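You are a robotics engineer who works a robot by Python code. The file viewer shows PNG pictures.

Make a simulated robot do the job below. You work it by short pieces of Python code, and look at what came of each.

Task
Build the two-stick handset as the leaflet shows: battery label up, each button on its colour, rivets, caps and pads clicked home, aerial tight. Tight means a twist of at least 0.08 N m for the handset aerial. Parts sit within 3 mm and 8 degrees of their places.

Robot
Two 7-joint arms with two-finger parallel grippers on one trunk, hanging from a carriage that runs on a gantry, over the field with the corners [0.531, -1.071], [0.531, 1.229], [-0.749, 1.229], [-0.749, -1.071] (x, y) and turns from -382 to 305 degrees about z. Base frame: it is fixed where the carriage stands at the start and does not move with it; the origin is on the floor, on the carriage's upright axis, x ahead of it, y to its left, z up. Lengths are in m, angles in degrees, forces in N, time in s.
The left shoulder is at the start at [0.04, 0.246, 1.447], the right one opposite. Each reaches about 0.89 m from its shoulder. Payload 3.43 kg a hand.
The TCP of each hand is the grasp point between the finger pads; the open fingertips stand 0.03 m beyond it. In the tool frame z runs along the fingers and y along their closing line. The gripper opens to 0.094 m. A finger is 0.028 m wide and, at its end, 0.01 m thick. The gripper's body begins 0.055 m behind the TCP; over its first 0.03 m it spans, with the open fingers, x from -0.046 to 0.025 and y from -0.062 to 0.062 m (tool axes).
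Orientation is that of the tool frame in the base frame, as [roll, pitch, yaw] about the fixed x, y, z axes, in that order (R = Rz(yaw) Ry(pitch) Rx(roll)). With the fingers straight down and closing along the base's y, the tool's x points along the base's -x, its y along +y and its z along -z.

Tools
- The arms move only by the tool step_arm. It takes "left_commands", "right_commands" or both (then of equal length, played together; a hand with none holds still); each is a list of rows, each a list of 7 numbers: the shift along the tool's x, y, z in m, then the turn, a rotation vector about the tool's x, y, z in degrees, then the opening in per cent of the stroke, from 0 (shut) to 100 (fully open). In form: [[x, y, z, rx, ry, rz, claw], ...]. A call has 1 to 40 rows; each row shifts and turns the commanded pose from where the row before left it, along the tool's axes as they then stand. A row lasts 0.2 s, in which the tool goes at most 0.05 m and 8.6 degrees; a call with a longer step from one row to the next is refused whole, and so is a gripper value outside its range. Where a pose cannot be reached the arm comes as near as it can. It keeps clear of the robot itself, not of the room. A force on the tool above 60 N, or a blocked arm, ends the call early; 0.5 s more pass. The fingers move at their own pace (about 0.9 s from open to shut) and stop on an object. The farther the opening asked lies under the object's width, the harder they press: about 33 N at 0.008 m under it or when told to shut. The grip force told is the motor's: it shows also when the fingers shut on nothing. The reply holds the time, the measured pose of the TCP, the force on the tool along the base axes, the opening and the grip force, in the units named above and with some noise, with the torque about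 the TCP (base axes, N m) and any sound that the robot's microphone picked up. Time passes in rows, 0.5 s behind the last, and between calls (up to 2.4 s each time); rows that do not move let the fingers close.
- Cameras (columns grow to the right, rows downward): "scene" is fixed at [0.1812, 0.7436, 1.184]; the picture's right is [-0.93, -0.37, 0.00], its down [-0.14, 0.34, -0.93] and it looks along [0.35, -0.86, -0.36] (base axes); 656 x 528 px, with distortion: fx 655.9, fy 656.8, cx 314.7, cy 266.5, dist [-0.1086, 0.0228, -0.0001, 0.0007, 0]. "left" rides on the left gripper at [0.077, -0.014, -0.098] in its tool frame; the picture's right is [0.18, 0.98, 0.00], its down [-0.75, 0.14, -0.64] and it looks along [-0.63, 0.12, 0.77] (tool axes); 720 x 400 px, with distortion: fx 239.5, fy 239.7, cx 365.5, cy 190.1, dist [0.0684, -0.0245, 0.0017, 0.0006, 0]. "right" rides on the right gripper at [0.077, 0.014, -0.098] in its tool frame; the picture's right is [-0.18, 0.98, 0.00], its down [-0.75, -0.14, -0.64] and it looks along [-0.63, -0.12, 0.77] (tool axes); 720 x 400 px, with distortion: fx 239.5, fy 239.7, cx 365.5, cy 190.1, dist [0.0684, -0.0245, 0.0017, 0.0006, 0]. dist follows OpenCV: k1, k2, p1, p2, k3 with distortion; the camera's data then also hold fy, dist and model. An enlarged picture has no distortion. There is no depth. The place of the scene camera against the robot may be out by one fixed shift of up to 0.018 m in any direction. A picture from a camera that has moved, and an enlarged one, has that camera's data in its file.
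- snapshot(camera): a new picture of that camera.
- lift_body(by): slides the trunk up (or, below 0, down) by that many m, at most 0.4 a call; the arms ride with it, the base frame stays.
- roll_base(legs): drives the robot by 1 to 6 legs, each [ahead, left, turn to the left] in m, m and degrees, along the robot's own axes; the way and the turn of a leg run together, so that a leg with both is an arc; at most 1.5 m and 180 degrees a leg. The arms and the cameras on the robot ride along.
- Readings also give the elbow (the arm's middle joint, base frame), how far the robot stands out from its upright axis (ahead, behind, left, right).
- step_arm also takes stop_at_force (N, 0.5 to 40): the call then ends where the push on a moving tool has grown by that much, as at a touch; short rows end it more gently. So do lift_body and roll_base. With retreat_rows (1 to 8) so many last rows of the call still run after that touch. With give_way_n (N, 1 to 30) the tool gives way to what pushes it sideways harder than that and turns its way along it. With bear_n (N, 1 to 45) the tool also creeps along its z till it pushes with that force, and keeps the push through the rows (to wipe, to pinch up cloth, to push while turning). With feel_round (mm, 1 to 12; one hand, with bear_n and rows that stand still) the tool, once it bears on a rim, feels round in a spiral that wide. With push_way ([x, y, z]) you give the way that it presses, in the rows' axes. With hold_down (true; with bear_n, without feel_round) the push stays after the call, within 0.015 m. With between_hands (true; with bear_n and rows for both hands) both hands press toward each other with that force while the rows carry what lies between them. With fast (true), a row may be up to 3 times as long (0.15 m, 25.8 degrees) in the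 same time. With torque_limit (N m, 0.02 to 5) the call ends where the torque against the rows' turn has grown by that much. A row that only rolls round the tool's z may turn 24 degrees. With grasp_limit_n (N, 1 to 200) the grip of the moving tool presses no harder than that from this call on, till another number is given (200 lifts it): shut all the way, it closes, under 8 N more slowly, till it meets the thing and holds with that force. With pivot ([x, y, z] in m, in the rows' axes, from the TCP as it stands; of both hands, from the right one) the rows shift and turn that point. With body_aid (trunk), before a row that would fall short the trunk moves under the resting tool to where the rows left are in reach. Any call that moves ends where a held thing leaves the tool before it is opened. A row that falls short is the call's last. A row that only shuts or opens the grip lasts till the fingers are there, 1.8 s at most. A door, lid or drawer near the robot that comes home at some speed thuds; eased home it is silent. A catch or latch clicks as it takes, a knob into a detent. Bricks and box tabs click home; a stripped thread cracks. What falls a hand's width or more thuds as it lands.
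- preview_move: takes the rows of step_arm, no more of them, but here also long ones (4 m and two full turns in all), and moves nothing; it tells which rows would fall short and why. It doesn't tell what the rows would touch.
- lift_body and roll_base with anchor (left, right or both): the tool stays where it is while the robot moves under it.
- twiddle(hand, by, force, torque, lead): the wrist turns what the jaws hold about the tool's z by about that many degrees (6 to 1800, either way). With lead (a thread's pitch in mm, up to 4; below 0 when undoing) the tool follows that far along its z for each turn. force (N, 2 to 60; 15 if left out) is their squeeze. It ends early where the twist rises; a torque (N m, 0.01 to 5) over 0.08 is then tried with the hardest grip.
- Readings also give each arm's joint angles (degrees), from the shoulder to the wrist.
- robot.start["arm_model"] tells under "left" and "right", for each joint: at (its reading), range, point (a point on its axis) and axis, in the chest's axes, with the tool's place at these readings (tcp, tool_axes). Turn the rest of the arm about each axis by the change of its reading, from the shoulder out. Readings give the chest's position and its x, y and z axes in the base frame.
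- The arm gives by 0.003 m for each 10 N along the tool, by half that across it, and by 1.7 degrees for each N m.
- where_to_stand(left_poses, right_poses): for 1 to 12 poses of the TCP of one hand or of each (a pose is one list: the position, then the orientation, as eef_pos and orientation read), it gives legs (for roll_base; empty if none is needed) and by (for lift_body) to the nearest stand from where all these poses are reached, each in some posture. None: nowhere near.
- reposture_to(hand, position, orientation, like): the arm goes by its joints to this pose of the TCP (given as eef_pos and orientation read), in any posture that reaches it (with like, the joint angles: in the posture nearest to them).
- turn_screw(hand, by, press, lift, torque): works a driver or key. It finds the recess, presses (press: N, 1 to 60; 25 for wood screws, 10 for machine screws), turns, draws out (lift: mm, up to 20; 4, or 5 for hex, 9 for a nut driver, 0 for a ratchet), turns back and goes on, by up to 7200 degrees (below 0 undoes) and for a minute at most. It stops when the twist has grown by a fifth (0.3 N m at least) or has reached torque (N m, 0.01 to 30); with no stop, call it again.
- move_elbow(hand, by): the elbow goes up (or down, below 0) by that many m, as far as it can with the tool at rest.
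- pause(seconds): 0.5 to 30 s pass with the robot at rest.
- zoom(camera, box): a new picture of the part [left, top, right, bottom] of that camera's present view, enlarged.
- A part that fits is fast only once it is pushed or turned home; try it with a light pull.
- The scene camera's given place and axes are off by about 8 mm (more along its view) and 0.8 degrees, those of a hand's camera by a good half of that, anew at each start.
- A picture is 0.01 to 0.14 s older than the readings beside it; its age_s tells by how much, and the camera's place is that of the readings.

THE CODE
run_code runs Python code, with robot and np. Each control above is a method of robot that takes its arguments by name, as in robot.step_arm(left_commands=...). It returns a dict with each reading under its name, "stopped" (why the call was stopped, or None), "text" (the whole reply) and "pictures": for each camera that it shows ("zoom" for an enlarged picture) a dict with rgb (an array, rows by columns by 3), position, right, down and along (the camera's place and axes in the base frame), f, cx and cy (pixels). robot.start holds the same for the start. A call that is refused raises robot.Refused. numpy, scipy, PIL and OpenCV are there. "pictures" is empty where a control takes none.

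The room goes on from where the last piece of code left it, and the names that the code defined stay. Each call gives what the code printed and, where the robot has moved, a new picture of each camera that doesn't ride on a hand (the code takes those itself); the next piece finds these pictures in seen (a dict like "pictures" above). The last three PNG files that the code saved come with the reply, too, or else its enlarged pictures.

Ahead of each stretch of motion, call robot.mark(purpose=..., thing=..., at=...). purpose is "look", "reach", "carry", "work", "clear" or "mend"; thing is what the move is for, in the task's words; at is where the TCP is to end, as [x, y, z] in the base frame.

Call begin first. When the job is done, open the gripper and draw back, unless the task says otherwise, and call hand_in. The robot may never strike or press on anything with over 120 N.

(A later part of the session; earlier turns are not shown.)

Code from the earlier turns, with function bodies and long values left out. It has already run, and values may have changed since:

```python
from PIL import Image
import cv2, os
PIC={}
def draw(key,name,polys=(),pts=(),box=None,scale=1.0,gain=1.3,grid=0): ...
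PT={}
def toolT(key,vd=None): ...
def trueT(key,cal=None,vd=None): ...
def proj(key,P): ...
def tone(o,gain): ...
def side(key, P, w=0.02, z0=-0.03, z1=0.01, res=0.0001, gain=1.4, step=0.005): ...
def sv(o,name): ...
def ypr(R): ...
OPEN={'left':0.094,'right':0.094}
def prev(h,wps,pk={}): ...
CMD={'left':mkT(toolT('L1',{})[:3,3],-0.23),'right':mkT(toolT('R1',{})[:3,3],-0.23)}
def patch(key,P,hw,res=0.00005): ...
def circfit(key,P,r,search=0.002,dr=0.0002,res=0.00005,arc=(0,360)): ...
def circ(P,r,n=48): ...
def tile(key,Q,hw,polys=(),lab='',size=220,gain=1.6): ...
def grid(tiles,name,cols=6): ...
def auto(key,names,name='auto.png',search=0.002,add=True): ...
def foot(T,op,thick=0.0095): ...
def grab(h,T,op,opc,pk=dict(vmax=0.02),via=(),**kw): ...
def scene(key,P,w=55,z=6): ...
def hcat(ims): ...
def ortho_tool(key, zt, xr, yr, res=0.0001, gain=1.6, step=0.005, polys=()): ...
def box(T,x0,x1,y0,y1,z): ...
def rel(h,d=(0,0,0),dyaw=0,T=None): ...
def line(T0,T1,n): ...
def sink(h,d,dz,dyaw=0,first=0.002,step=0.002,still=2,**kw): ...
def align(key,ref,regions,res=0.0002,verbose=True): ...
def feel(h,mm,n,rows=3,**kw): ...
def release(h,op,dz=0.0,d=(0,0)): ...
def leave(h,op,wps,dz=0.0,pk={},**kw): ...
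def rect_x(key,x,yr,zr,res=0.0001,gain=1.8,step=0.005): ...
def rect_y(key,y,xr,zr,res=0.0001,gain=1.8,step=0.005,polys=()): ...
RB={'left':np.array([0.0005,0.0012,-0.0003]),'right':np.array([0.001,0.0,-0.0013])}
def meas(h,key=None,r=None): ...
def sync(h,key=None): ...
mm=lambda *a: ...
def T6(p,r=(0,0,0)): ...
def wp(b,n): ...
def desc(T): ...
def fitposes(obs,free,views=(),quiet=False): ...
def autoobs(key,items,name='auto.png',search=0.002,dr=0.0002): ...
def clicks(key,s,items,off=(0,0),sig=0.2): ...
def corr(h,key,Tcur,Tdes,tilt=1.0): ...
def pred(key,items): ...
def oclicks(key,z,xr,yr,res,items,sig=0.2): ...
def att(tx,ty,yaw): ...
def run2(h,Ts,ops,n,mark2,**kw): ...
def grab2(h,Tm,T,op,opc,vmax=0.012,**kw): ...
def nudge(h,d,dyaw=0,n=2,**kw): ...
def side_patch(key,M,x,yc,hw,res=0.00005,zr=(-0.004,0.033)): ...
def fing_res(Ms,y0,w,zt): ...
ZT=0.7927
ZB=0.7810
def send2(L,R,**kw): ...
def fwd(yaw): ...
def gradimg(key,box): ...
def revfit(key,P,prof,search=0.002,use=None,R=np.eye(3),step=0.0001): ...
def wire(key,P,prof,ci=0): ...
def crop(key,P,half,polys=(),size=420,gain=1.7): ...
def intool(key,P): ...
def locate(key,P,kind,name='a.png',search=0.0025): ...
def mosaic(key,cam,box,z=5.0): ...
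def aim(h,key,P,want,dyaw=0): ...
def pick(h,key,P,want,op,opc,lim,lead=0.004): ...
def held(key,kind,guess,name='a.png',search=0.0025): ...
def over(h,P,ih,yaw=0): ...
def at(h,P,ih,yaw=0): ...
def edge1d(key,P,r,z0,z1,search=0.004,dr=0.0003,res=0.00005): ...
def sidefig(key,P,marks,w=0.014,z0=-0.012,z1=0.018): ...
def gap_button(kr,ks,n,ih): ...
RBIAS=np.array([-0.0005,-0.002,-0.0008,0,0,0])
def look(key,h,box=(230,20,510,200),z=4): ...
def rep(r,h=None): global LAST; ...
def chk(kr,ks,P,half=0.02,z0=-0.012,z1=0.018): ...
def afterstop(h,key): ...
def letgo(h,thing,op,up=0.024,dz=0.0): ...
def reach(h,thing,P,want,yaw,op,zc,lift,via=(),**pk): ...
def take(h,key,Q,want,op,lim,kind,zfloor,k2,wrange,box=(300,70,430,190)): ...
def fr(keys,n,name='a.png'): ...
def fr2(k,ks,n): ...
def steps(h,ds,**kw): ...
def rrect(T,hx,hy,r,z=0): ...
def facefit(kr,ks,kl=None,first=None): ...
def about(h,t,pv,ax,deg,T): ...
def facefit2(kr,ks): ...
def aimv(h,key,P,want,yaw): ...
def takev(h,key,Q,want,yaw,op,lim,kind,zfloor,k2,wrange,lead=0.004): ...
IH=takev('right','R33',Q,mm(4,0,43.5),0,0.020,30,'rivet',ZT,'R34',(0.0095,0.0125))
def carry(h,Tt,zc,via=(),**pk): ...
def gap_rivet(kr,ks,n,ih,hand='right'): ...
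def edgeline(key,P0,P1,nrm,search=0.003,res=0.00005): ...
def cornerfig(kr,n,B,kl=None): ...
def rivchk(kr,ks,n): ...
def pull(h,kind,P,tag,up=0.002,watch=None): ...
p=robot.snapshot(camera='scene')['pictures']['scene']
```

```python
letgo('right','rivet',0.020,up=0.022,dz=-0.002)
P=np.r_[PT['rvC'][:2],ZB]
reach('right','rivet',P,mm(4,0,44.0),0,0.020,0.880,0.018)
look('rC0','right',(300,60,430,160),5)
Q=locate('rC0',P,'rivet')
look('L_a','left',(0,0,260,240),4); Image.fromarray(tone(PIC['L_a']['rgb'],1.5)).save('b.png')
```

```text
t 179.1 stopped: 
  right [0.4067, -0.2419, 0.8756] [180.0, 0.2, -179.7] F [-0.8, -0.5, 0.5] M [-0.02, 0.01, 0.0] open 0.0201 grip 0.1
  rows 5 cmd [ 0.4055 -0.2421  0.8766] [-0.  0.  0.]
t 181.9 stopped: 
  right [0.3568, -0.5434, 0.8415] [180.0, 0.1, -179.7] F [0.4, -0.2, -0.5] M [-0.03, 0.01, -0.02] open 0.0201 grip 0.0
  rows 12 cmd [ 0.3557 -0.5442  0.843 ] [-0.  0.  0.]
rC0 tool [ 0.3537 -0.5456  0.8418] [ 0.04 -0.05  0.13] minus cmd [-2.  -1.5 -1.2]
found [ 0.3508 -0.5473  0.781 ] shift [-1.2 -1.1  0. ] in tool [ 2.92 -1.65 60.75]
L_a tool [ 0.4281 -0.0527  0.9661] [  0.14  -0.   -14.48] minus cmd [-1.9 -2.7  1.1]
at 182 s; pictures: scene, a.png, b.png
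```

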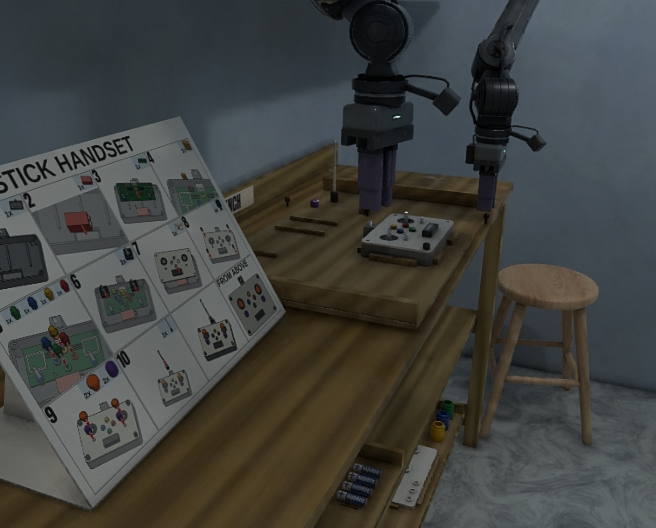

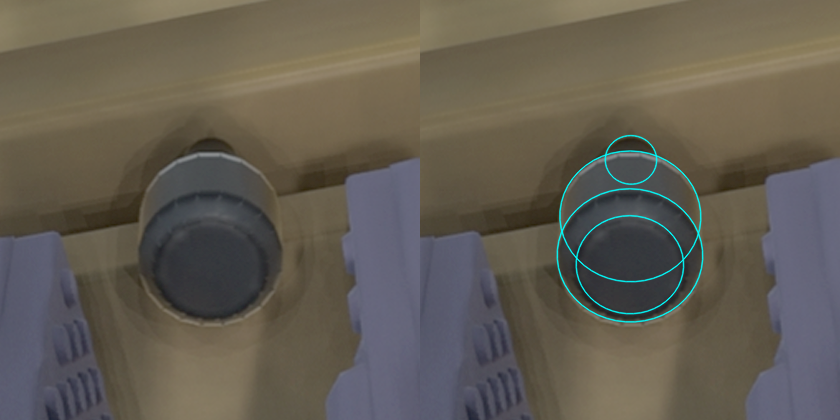

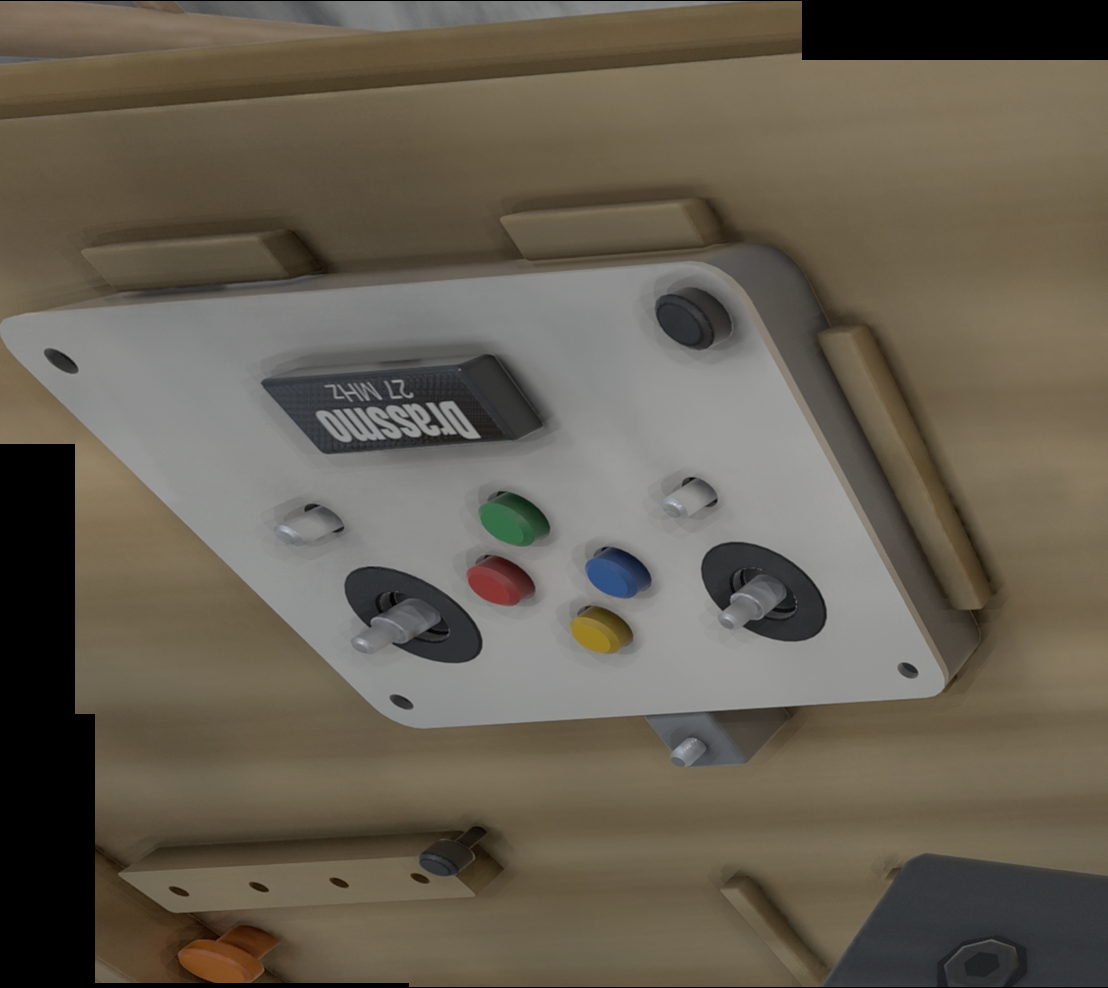

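```python
IH=takev('right','rC0',Q,mm(4,0,43.9),0,0.020,30,'rivet',ZB,'rC1',(0.0095,0.0125))
print(IH)
```

```text
move [  1.13  -1.61 -16.85]
t 183.5 stopped: 
  right [0.3583, -0.5447, 0.8221] [180.0, 0.1, -179.7] F [0.02, -0.05, 0.11] M [-0.03, 0.01, 0.02] open 0.0103 grip 33.1
  rows 6 cmd [ 0.3569 -0.5458  0.8261] [-0.  0.  0.]
rC1 tool [ 0.3575 -0.5461  0.823 ] [ 0.04 -0.1   0.11] minus cmd [ 0.6 -0.3 -3.1]
found [ 0.3532 -0.546   0.7812] shift [-0.4  0.1  0. ] in tool [ 4.4   0.1  41.86]
[0.0044 0.0001 0.0419]
at 184 s; pictures: scene, h.png
```

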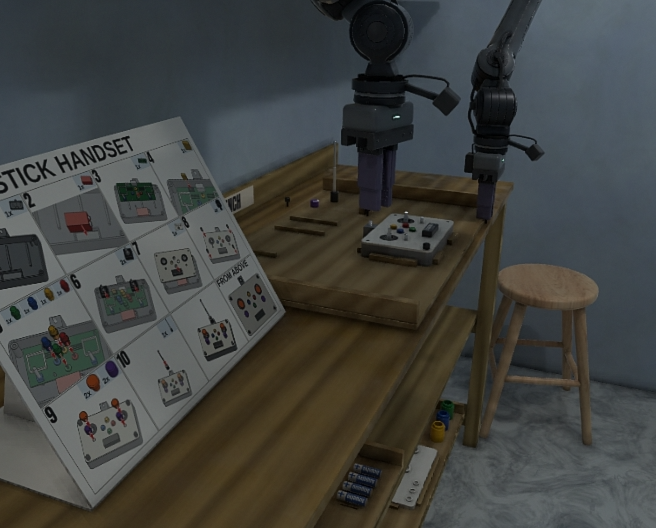

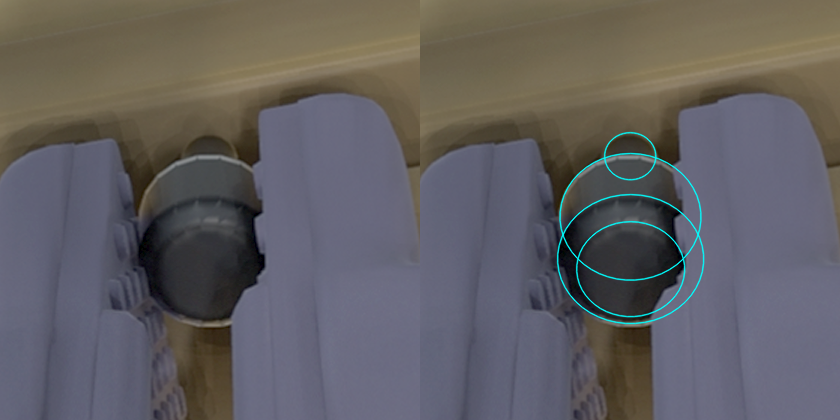

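```python
F='F2'; hole=wp('face',F)
robot.mark(purpose='carry',thing='rivet',at=at('right',hole-[0,0,0.0114],IH))
carry('right',over('right',hole+[0.0005,0,0.0035],IH),0.880)
look('rC2','right',(300,60,430,160),5); scene('rC2s',hole,w=55)
g=gap_rivet('rC2','rC2s',F,IH)
sv(sidefig('rC2s',hole,[],w=0.022,z0=-0.008,z1=0.025),'b.png')
```

```text
t 186.0 stopped: 
  right [0.4052, -0.4005, 0.862] [180.0, 0.1, -179.7] F [0.2, -0.2, 0.1] M [0.02, -0.04, -0.03] open 0.0103 grip 32.7
  rows 10 cmd [ 0.4053 -0.4006  0.8647] [-0.  0.  0.]
rC2 tool [ 0.4047 -0.4009  0.8633] [-0.05 -0.08  0.2 ] minus cmd [-0.6 -0.4 -1.3]
hand: dx 0.11 dy -1.60 height 2.2; scene dx -0.15 (hole 0.06, stem -0.40 r2.35)
at 186 s; pictures: scene, a.png, b.png
```

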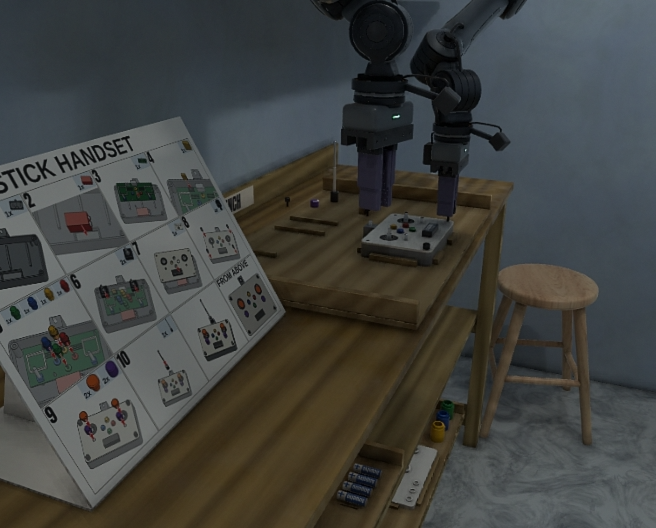

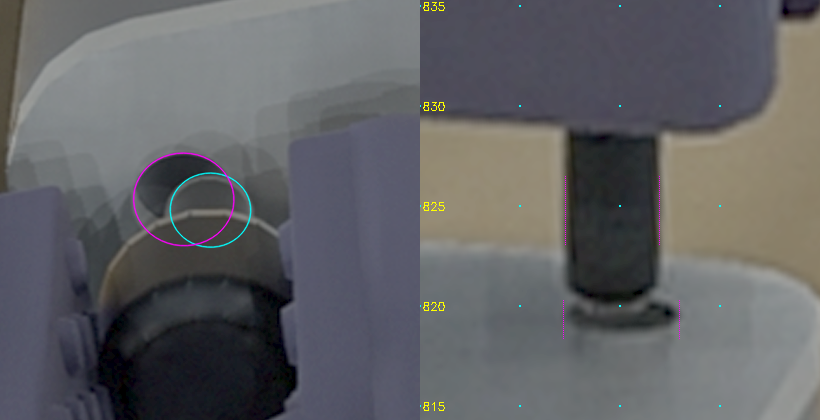

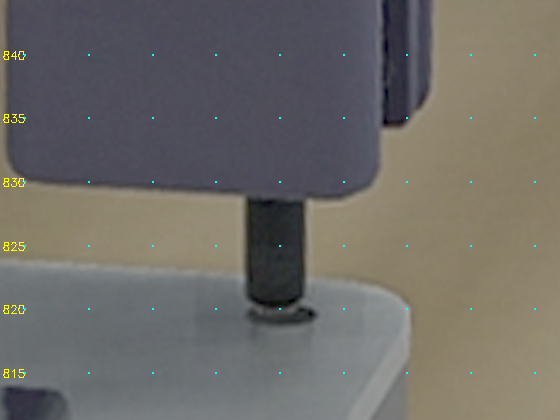

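```python
nudge('right',[0.0,-0.0016,0.0003])
look('rC3','right',(300,60,430,160),5); scene('rC3s',hole,w=55)
g=gap_rivet('rC3','rC3s',F,IH)
```

```text
t 186.6 stopped: 
  right [0.4052, -0.4025, 0.8641] [180.0, 0.2, -179.7] F [1.3, 0.0, -0.4] M [0.02, 0.01, -0.01] open 0.0103 grip 33.4
  rows 3 cmd [ 0.4053 -0.4022  0.865 ] [-0.  0.  0.]
rC3 tool [ 0.4055 -0.4025  0.8645] [ 0.08 -0.15  0.16] minus cmd [ 0.2 -0.3 -0.5]
hand: dx 0.55 dy 0.24 height 3.3; scene dx -0.00 (hole 0.15, stem 0.20 r2.35)
at 187 s; pictures: scene, a.png
```

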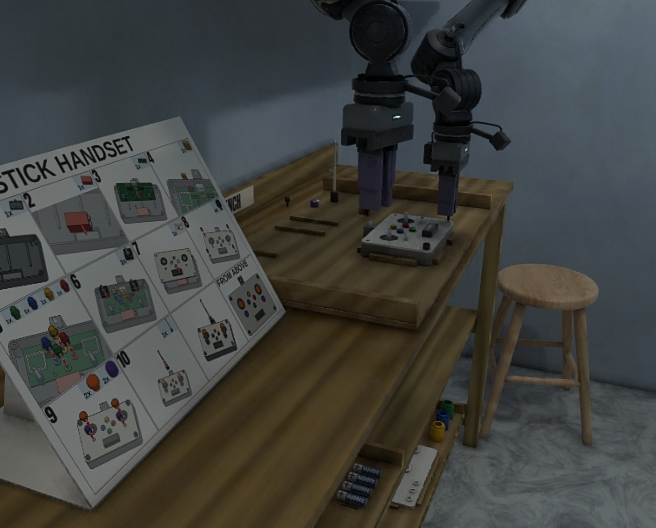

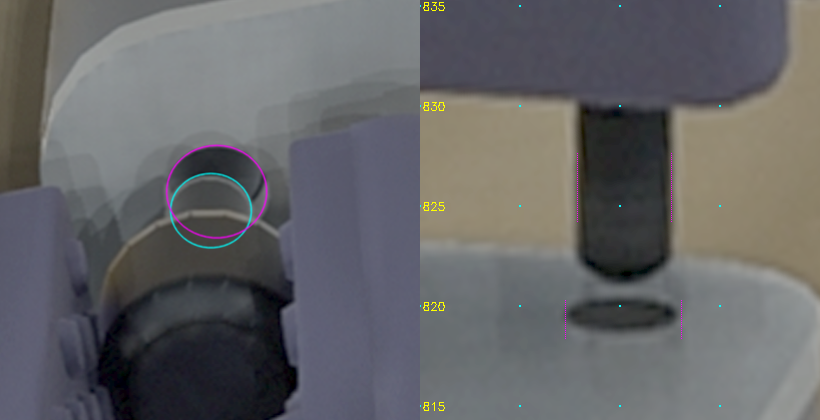

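```python
robot.mark(purpose='work',thing='rivet',at=at('right',hole-[0,0,0.0114],IH))
r=sink('right',(0.0,0.0001),0.0160,first=0.0004,step=0.0018,stop_at_force=6)
rivchk('rC4','rC4s',F)
```

```text
t 189.5 stopped: stopped in row 12 (right hand): the force on the tool changed by as much as was asked; the
  right [0.4062, -0.4014, 0.8494] [180.0, 0.1, -179.7] F [-0.23, -0.63, 5.54] M [0.0, -0.02, 0.03] open 0.0103 grip 32.9
  extra {'heard': 'snap'}
  rows 12 cmd [ 0.4053 -0.4021  0.849 ] [-0.  0.  0.]
rC4 tool [ 0.4054 -0.4031  0.8503] [-0.06 -0.18  0.23] minus cmd [ 0.1 -1.   1.3]
stem depth 11.0
at 189 s; pictures: scene, a.png
```

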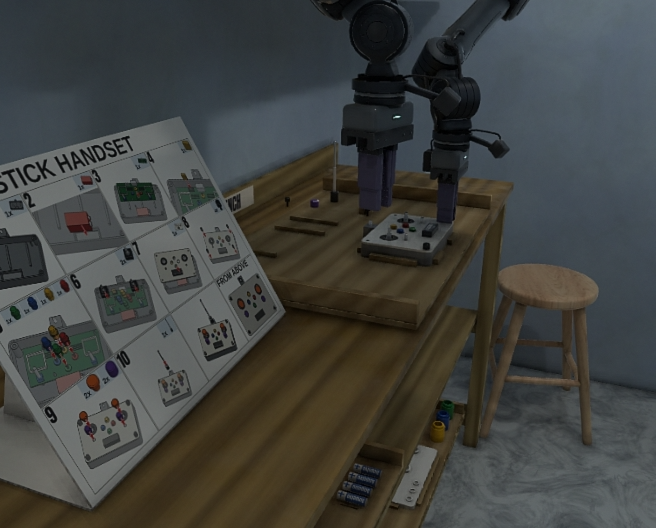

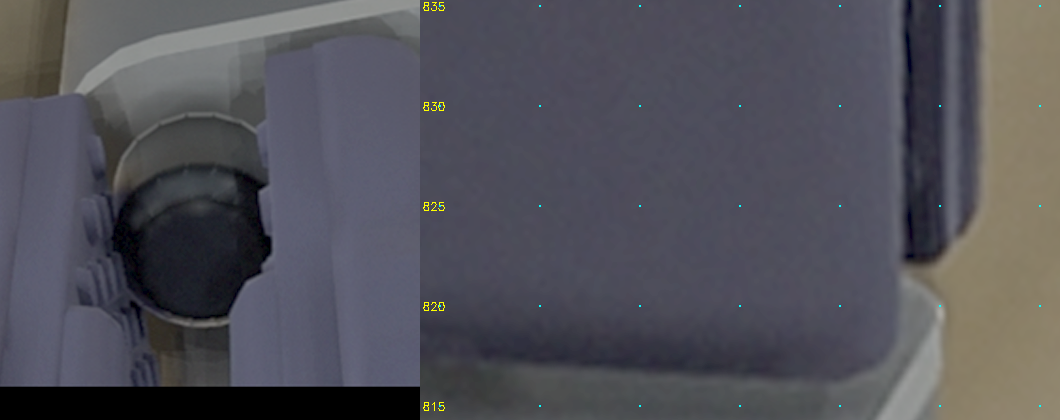

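```python
afterstop('right','rC4'); print(CMD['right'][:3,3])
r=pull('right','rivet',hole,'rCp',up=0.002)
```

```text
[ 0.4053 -0.4021  0.8509]
t 190.5 stopped: 
  right [0.4062, -0.4014, 0.8498] [180.0, 0.2, -179.7] F [0.11, 0.33, -1.8] M [0.01, -0.01, 0.0] open 0.0103 grip 33.1
  rows 5 cmd [ 0.4053 -0.4021  0.8529] [-0.  0.  0.]
at 191 s; pictures: scene, a.png
```

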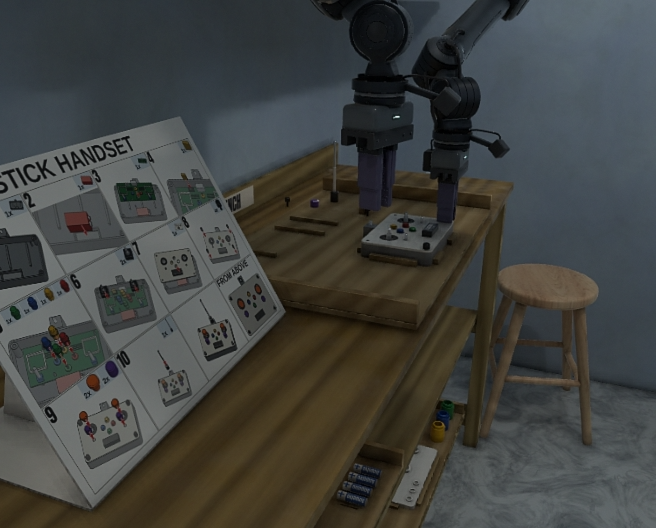

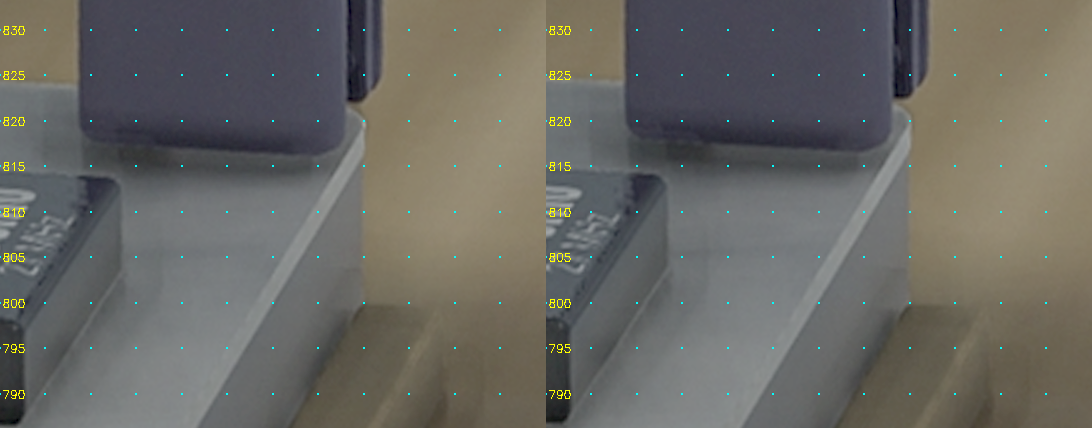

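```python
letgo('right','rivet',0.020,up=0.020,dz=-0.001)
P=np.r_[PT['rvB'][:2],ZT]
reach('right','rivet',P,mm(4,0,45.0),0,0.020,0.878,0.016)
look('rB0','right',(300,60,430,160),5)
Q=locate('rB0',P,'rivet')
```

```text
t 192.1 stopped: 
  right [0.4058, -0.401, 0.8724] [180.0, 0.2, -179.7] F [-0.5, 0.1, 0.2] M [-0.01, 0.01, 0.04] open 0.0204 grip 0.0
  rows 5 cmd [ 0.4053 -0.4021  0.8729] [-0.  0.  0.]
t 194.1 stopped: 
  right [0.5805, -0.4546, 0.852] [180.0, 0.1, -179.7] F [-0.1, 1.6, -0.1] M [0.0, -0.02, -0.03] open 0.0204 grip 0.0
  rows 9 cmd [ 0.5785 -0.4568  0.8537] [-0.  0.  0.]
rB0 tool [ 0.5783 -0.456   0.8533] [-0.06 -0.    0.13] minus cmd [-0.2  0.8 -0.4]
found [ 0.5743 -0.4586  0.7927] shift [-0.5  0.2  0. ] in tool [ 4.   -2.53 60.62]
at 194 s; pictures: scene, a.png
```

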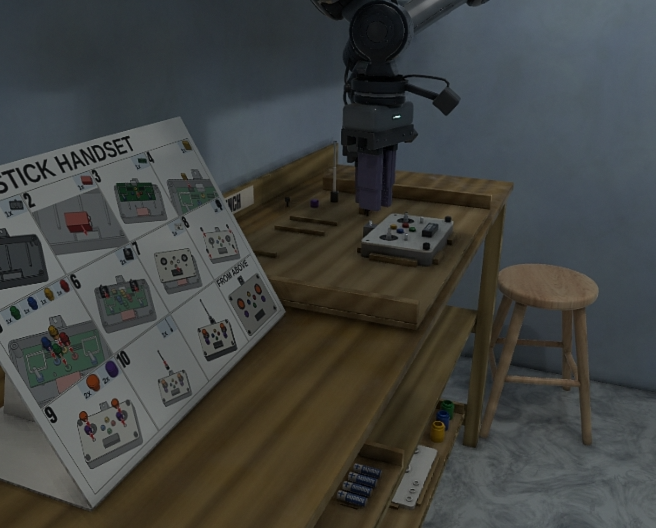

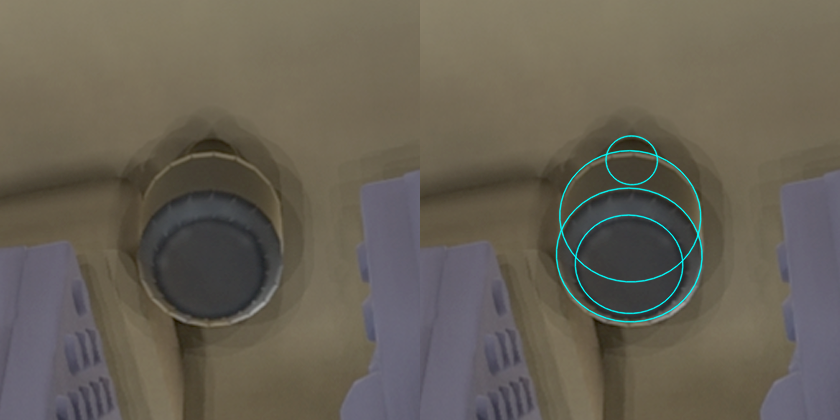

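```python
IH=takev('right','rB0',Q,mm(4,0,45.4),0,0.020,30,'rivet',ZT,'rB1',(0.0095,0.0125),lead=0.003)
print(IH)
```

```text
move [  0.01  -2.61 -15.22]
t 195.8 stopped: 
  right [0.5811, -0.4573, 0.837] [180.0, 0.1, -179.7] F [-0.06, 0.07, 0.04] M [-0.02, -0.04, 0.01] open 0.0104 grip 33.1
  rows 6 cmd [ 0.5786 -0.4594  0.8385] [-0.  0.  0.]
rB1 tool [ 0.5796 -0.4602  0.8374] [-0.02 -0.02  0.13] minus cmd [ 1.  -0.7 -1. ]
found [ 0.5757 -0.4602  0.7927] shift [0.1 0.  0. ] in tool [ 3.9  -0.   44.76]
[ 0.0039 -0.      0.0448]
at 196 s; pictures: scene, h.png
```

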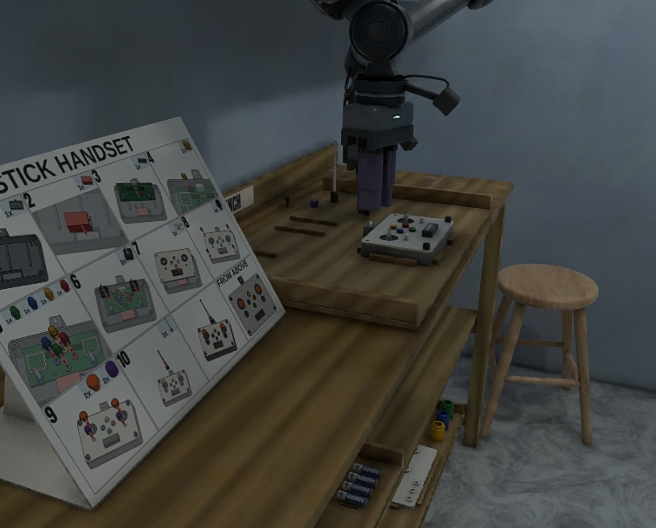

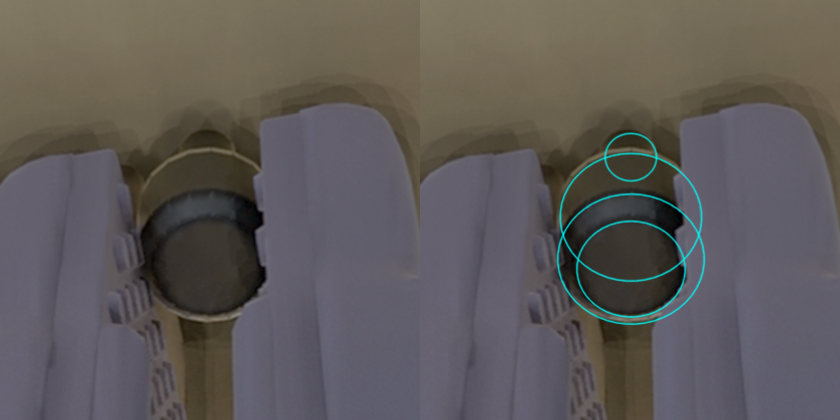

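```python
F='F1'; hole=wp('face',F)
robot.mark(purpose='carry',thing='rivet',at=at('right',hole-[0,0,0.0114],IH))
carry('right',over('right',hole+[0.0003,-0.0005,0.004],IH),0.880)
look('rB2','right',(300,60,430,160),5); scene('rB2s',hole,w=55)
g=gap_rivet('rB2','rB2s',F,IH)
sv(sidefig('rB2s',hole,[],w=0.022,z0=-0.008,z1=0.025),'b.png')
```

```text
t 197.7 stopped: 
  right [0.5066, -0.3992, 0.8661] [180.0, 0.1, -179.8] F [0.1, 0.1, -0.7] M [-0.02, -0.04, 0.02] open 0.0105 grip 33.0
  rows 8 cmd [ 0.5046 -0.401   0.8681] [-0.  0.  0.]
rB2 tool [ 0.5044 -0.4009  0.8674] [ 0.07 -0.13  0.11] minus cmd [-0.2  0.1 -0.7]
hand: dx 1.10 dy -1.93 height 3.3; scene dx 1.53 (hole -0.29, stem 0.65 r2.30)
at 198 s; pictures: scene, a.png, b.png
```

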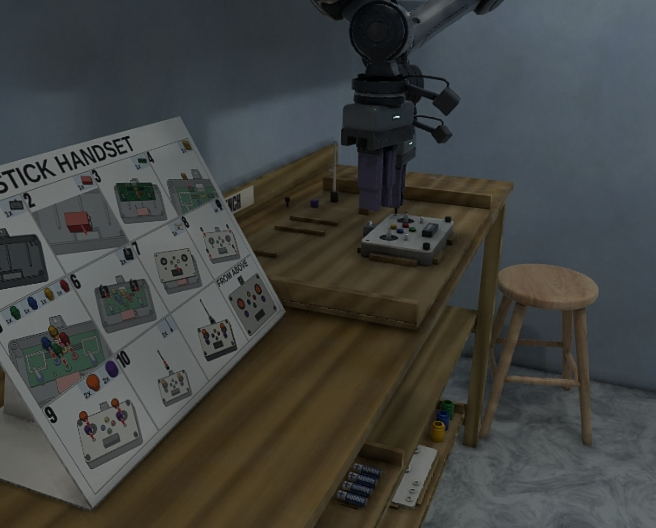

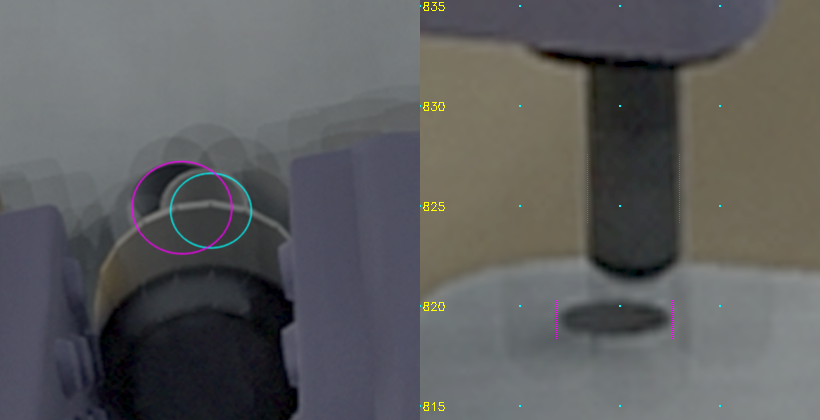

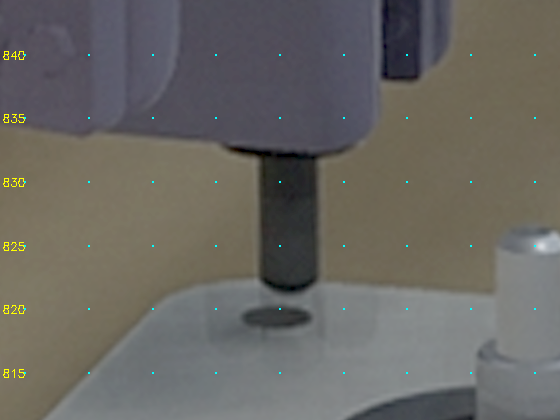

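```python
nudge('right',[0.0013,-0.0015,-0.0003])
look('rB3','right',(300,60,430,160),5); scene('rB3s',hole,w=55)
g=gap_rivet('rB3','rB3s',F,IH)
```

```text
t 198.4 stopped: 
  right [0.5049, -0.4011, 0.8665] [180.0, 0.1, -179.7] F [0.2, -0.9, 0.5] M [-0.01, 0.0, 0.01] open 0.0105 grip 32.8
  rows 3 cmd [ 0.5059 -0.4025  0.8678] [-0.  0.  0.]
rB3 tool [ 0.5055 -0.4023  0.8681] [-0.02 -0.09  0.19] minus cmd [-0.4  0.3  0.4]
hand: dx 0.40 dy -0.43 height 4.1; scene dx 0.03 (hole -0.26, stem -0.35 r2.30)
at 198 s; pictures: scene, a.png
```

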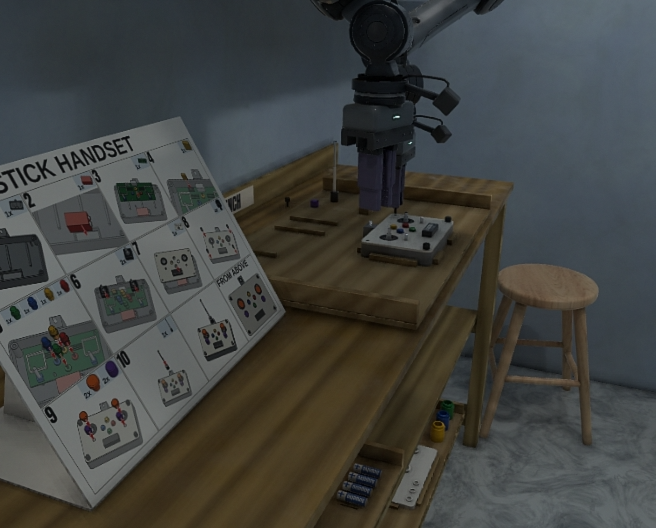

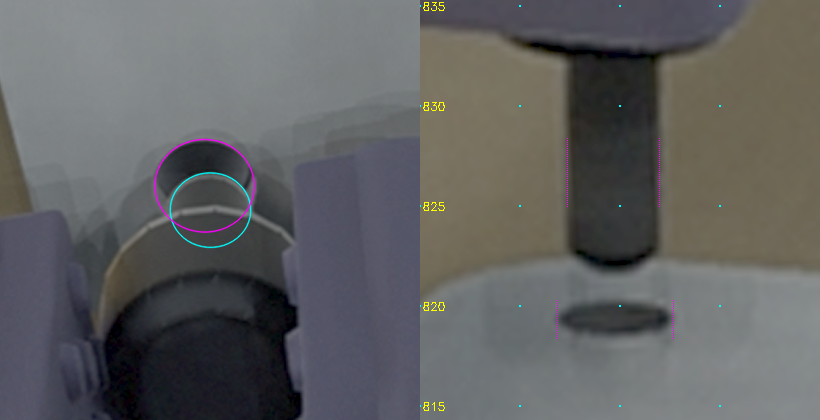

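```python
robot.mark(purpose='work',thing='rivet',at=at('right',hole-[0,0,0.0114],IH))
r=sink('right',(0.0,0.0),0.0165,first=0.0004,step=0.0018,stop_at_force=6)
rivchk('rB4','rB4s',F)
if 'snap' in str(r.get('heard')):
    afterstop('right','rB4'); sv(np.array(Image.open('a.png')),'b.png'); r=pull('right','rivet',hole,'rBp',up=0.002)
```

```text
t 201.2 stopped: stopped in row 11 (right hand): the force on the tool changed by as much as was asked; the
  right [0.5063, -0.4016, 0.8524] [180.0, 0.1, -179.7] F [-0.4, -0.2, 0.2] M [0.08, -0.01, 0.0] open 0.0105 grip 32.6
  extra {'heard': 'snap'}
  rows 12 cmd [ 0.5059 -0.4025  0.8513] [-0.  0.  0.]
rB4 tool [ 0.5047 -0.4028  0.8527] [-0.03 -0.11  0.18] minus cmd [-1.1 -0.3  1.4]
stem depth 11.3
t 202.2 stopped: 
  right [0.5048, -0.4014, 0.8539] [180.0, 0.2, -179.7] F [-0.3, 0.16, -1.75] M [-0.04, -0.01, 0.02] open 0.0104 grip 33.0
  rows 5 cmd [ 0.5059 -0.4025  0.8556] [-0.  0.  0.]
at 202 s; pictures: scene, b.png, a.png
```

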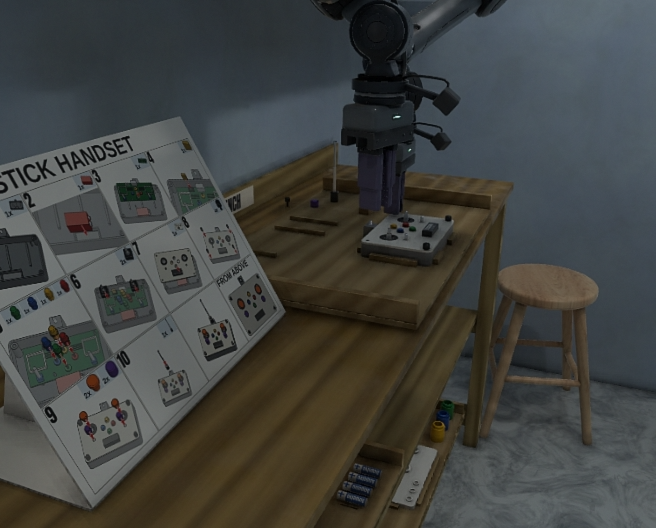

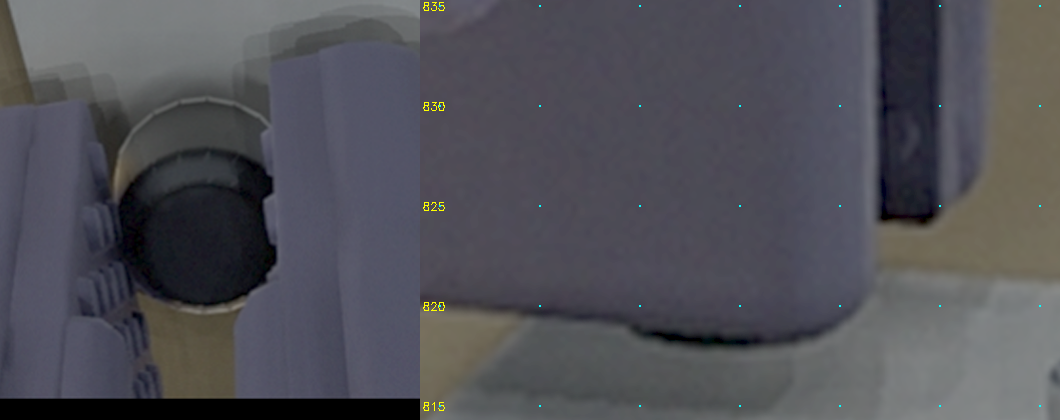

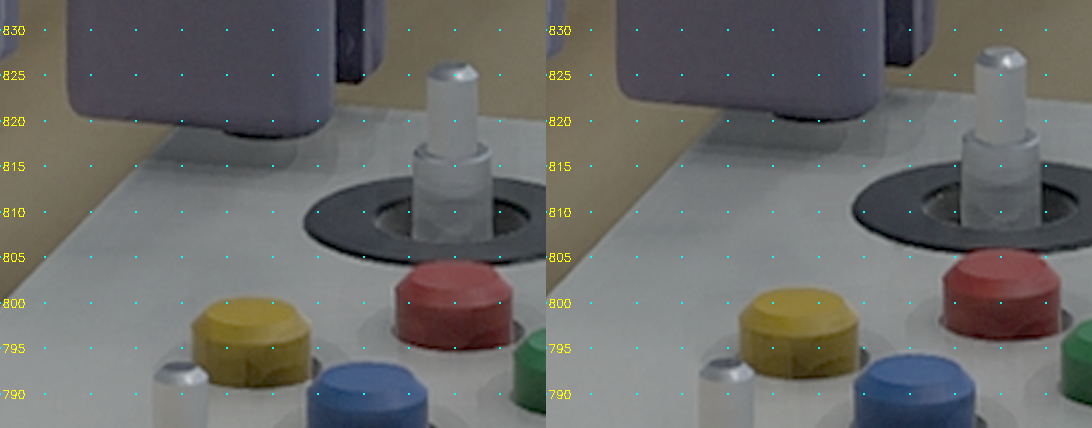

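```python
scene('sD',np.r_[PT['rvD'][:2],0.83],w=100)
pl=[]
for z in (0.781,0.84,0.86,0.88):
    pl.append(proj('sD',np.array([[0.822,y,z] for y in np.linspace(-0.75,-0.2,12)])))
pl.append((proj('sD',np.array([[0.767,-0.4907,0.781],[0.767,-0.4907,0.801]])),1))
draw('sD','a.png',pl,scale=1.5,gain=1.6)
for yaw in (0,-10,-20):
    Tt=over('right',np.r_[PT['rvD'][:2],ZB],mm(4,0,43.8),yaw); a=CMD['right'].copy(); a[2,3]=0.89; b=Tt.copy(); b[2,3]=0.89
    prev('right',[(a,0.02),(b,0.02),(Tt,0.02)])
print(LAST['right_joint angles'],LAST['right_elbow'])
```

```text
13 every row is in reach
13 every row is in reach
13 every row is in reach
[40.1, 39.0, -87.3, 96.1, -59.9, -39.8, 134.5] [0.4136, -0.6582, 1.2336]
at 202 s; pictures: scene, a.png
```

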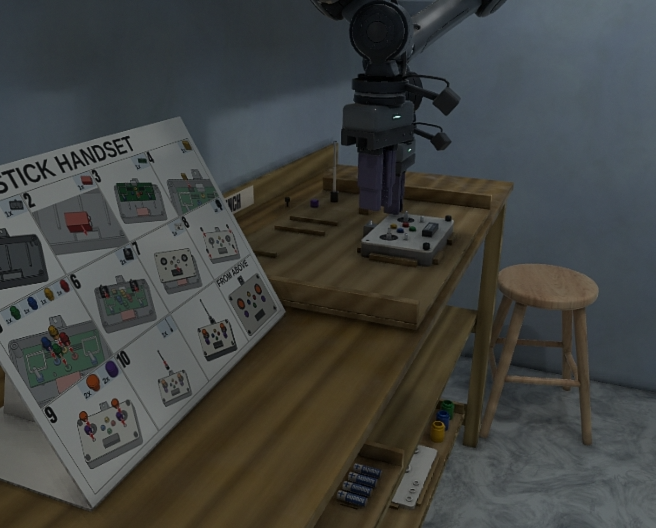

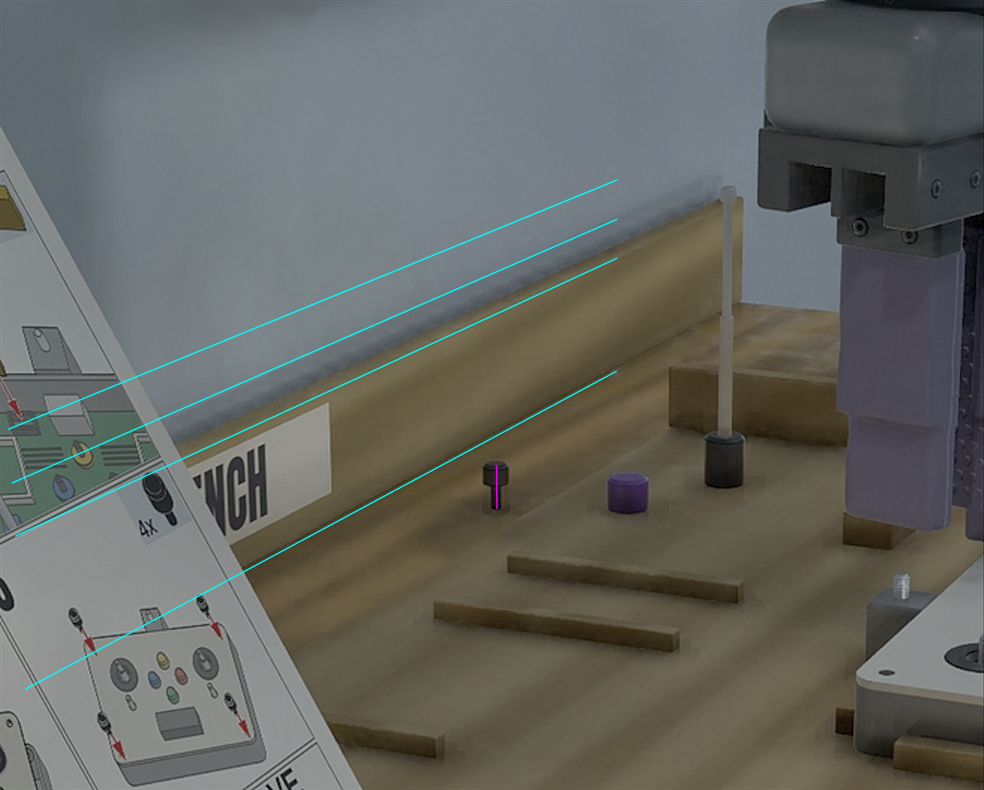

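```python
letgo('right','rivet',0.020,up=0.020,dz=-0.002)
P=np.r_[PT['rvD'][:2],ZB]
reach('right','rivet',P,mm(4,0,44.5),-5,0.020,0.888,0.017)
look('rD0','right',(300,60,430,160),5)
Q=locate('rD0',P,'rivet',search=0.004)
p=robot.snapshot(camera='right')['pictures']['right']; sv(tone(cv2.resize(p['rgb'],None,fx=1.6,fy=1.6,interpolation=cv2.INTER_CUBIC),1.4),'b.png')
```

```text
t 203.9 stopped: 
  right [0.5057, -0.4024, 0.8751] [180.0, 0.2, -179.7] F [-0.5, 0.4, -0.2] M [0.06, -0.02, 0.0] open 0.0203 grip 0.1
  rows 5 cmd [ 0.5059 -0.4025  0.8756] [-0.  0.  0.]
t 207.2 stopped: 
  right [0.7699, -0.4857, 0.8412] [-179.9, 0.1, 175.3] F [0.8, -0.2, 0.3] M [0.02, -0.01, -0.02] open 0.0203 grip 0.0
  rows 12 cmd [ 0.7707 -0.489   0.8425] [-0.  0. -5.]
rD0 tool [ 0.769  -0.4873  0.8407] [-0.09 -0.01 -4.97] minus cmd [-1.7  1.8 -1.8]
found [ 0.7657 -0.492   0.781 ] shift [-1.3 -1.3  0. ] in tool [ 2.88 -4.89 59.76]
at 207 s; pictures: scene, a.png, b.png
```

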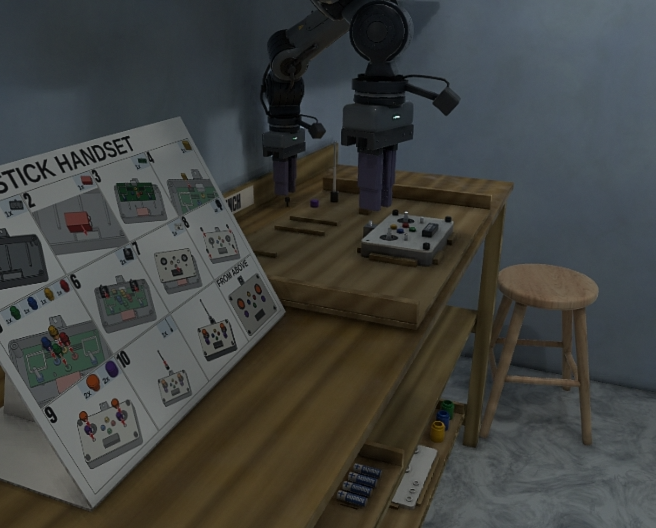

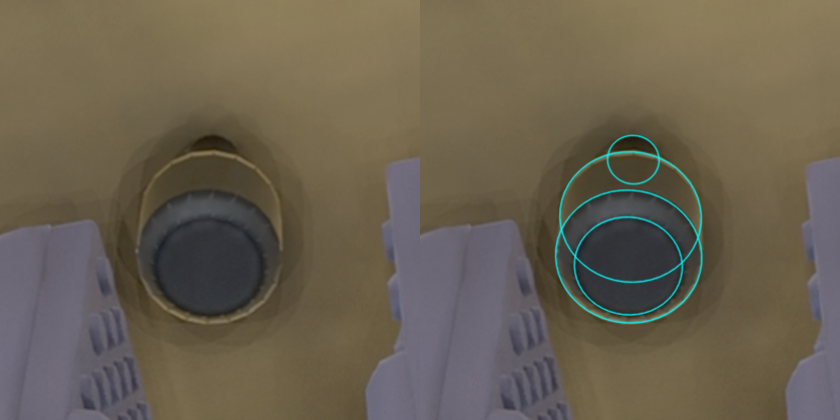

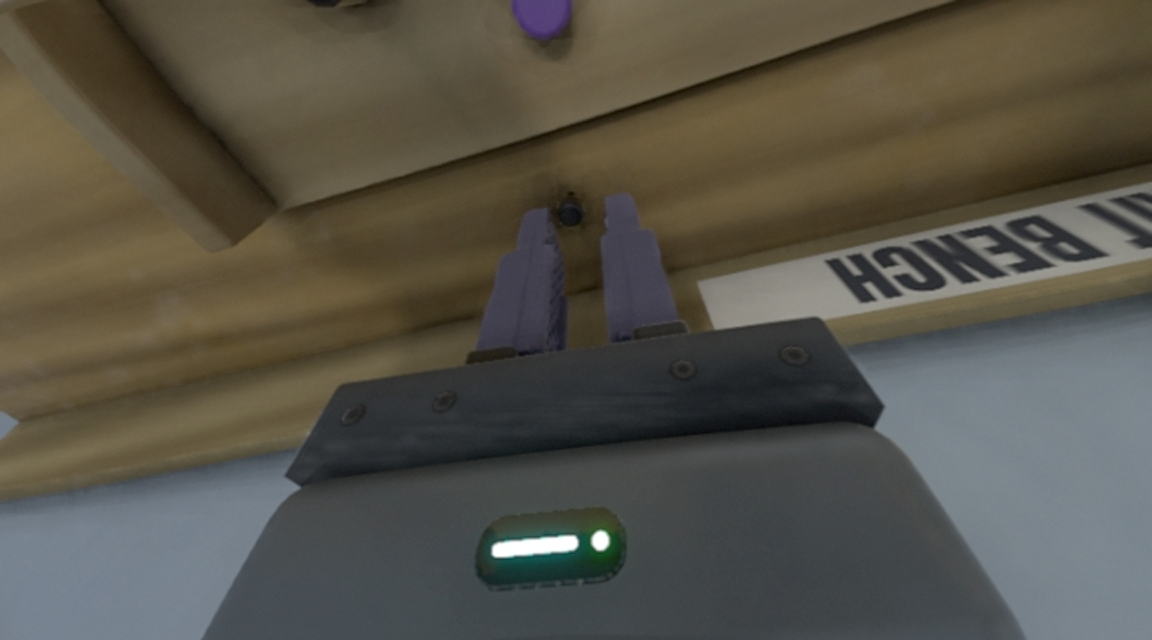

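```python
IH=takev('right','rD0',Q,mm(4,0,44.2),-5,0.020,30,'rivet',ZB,'rD1',(0.0095,0.0125),lead=0.002)
print(IH)
```

```text
move [  0.71  -5.06 -15.55]
t 209.1 stopped: 
  right [0.7708, -0.4911, 0.8266] [-179.9, 0.2, 175.3] F [-0.06, 0.0, -0.3] M [-0.01, -0.02, 0.0] open 0.0103 grip 32.8
  rows 6 cmd [ 0.7714 -0.4941  0.827 ] [-0.  0. -5.]
rD1 tool [ 0.7697 -0.4938  0.8285] [-0.06 -0.19 -4.87] minus cmd [-1.8  0.3  1.5]
found [ 0.7676 -0.4934  0.7815] shift [1.8 0.1 0. ] in tool [ 2.22  0.25 46.93]
[0.0022 0.0003 0.0469]
at 209 s; pictures: scene, h.png
```

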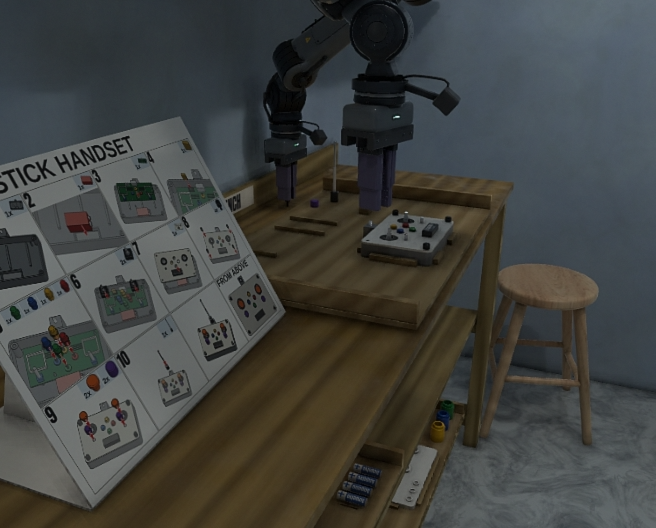

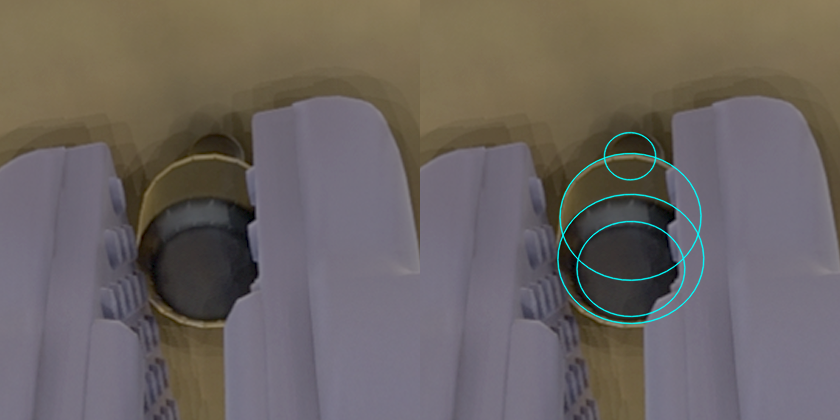

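```python
scene('rD1s',Q,w=55)
sv(hcat([sidefig('rD1s',Q,[],w=0.024,z0=-0.008,z1=0.030),sidefig('sD',Q,[],w=0.012,z0=-0.008,z1=0.030)]),'a.png')
print(meas('right')[:3,3], trueT('S0')[:3,3])
```

```text
[ 0.7698 -0.4911  0.8279] [0.1749 0.7414 1.1724]
at 209 s; pictures: a.png
```

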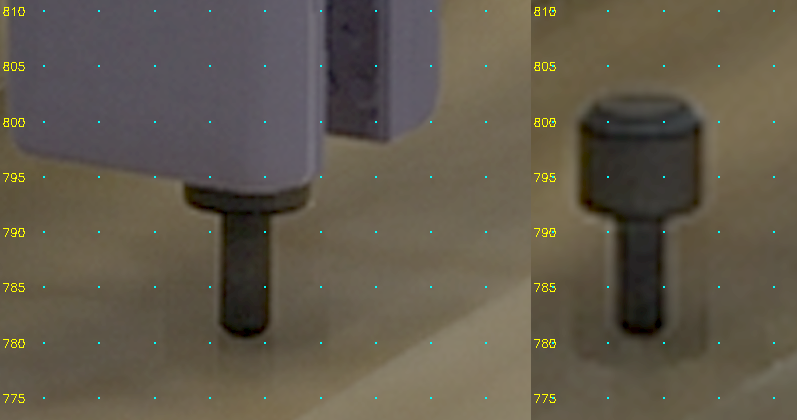

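```python
IH=np.array([0.0023,0.0005,0.0466])
F='F4'; hole=wp('face',F)
robot.mark(purpose='carry',thing='rivet',at=at('right',hole-[0,0,0.0114],IH))
carry('right',over('right',hole+[0.0005,0.0,0.004],IH),0.888)
look('rD2','right',(300,60,430,160),5); scene('rD2s',hole,w=55)
g=gap_rivet('rD2','rD2s',F,IH)
sv(sidefig('rD2s',hole,[],w=0.022,z0=-0.008,z1=0.025),'b.png')
```

```text
t 212.7 stopped: 
  right [0.5026, -0.2392, 0.8695] [-179.7, 0.0, -179.9] F [0.2, -0.1, -0.6] M [0.01, 0.0, -0.01] open 0.0103 grip 32.7
  rows 15 cmd [ 0.5032 -0.241   0.8699] [-0.  0.  0.]
rD2 tool [ 0.5022 -0.2414  0.8694] [-0.21  0.11 -0.02] minus cmd [-1.  -0.4 -0.5]
hand: dx 0.82 dy -1.55 height 3.5; scene dx 0.52 (hole 0.19, stem 0.20 r2.35)
at 213 s; pictures: scene, a.png, b.png
```

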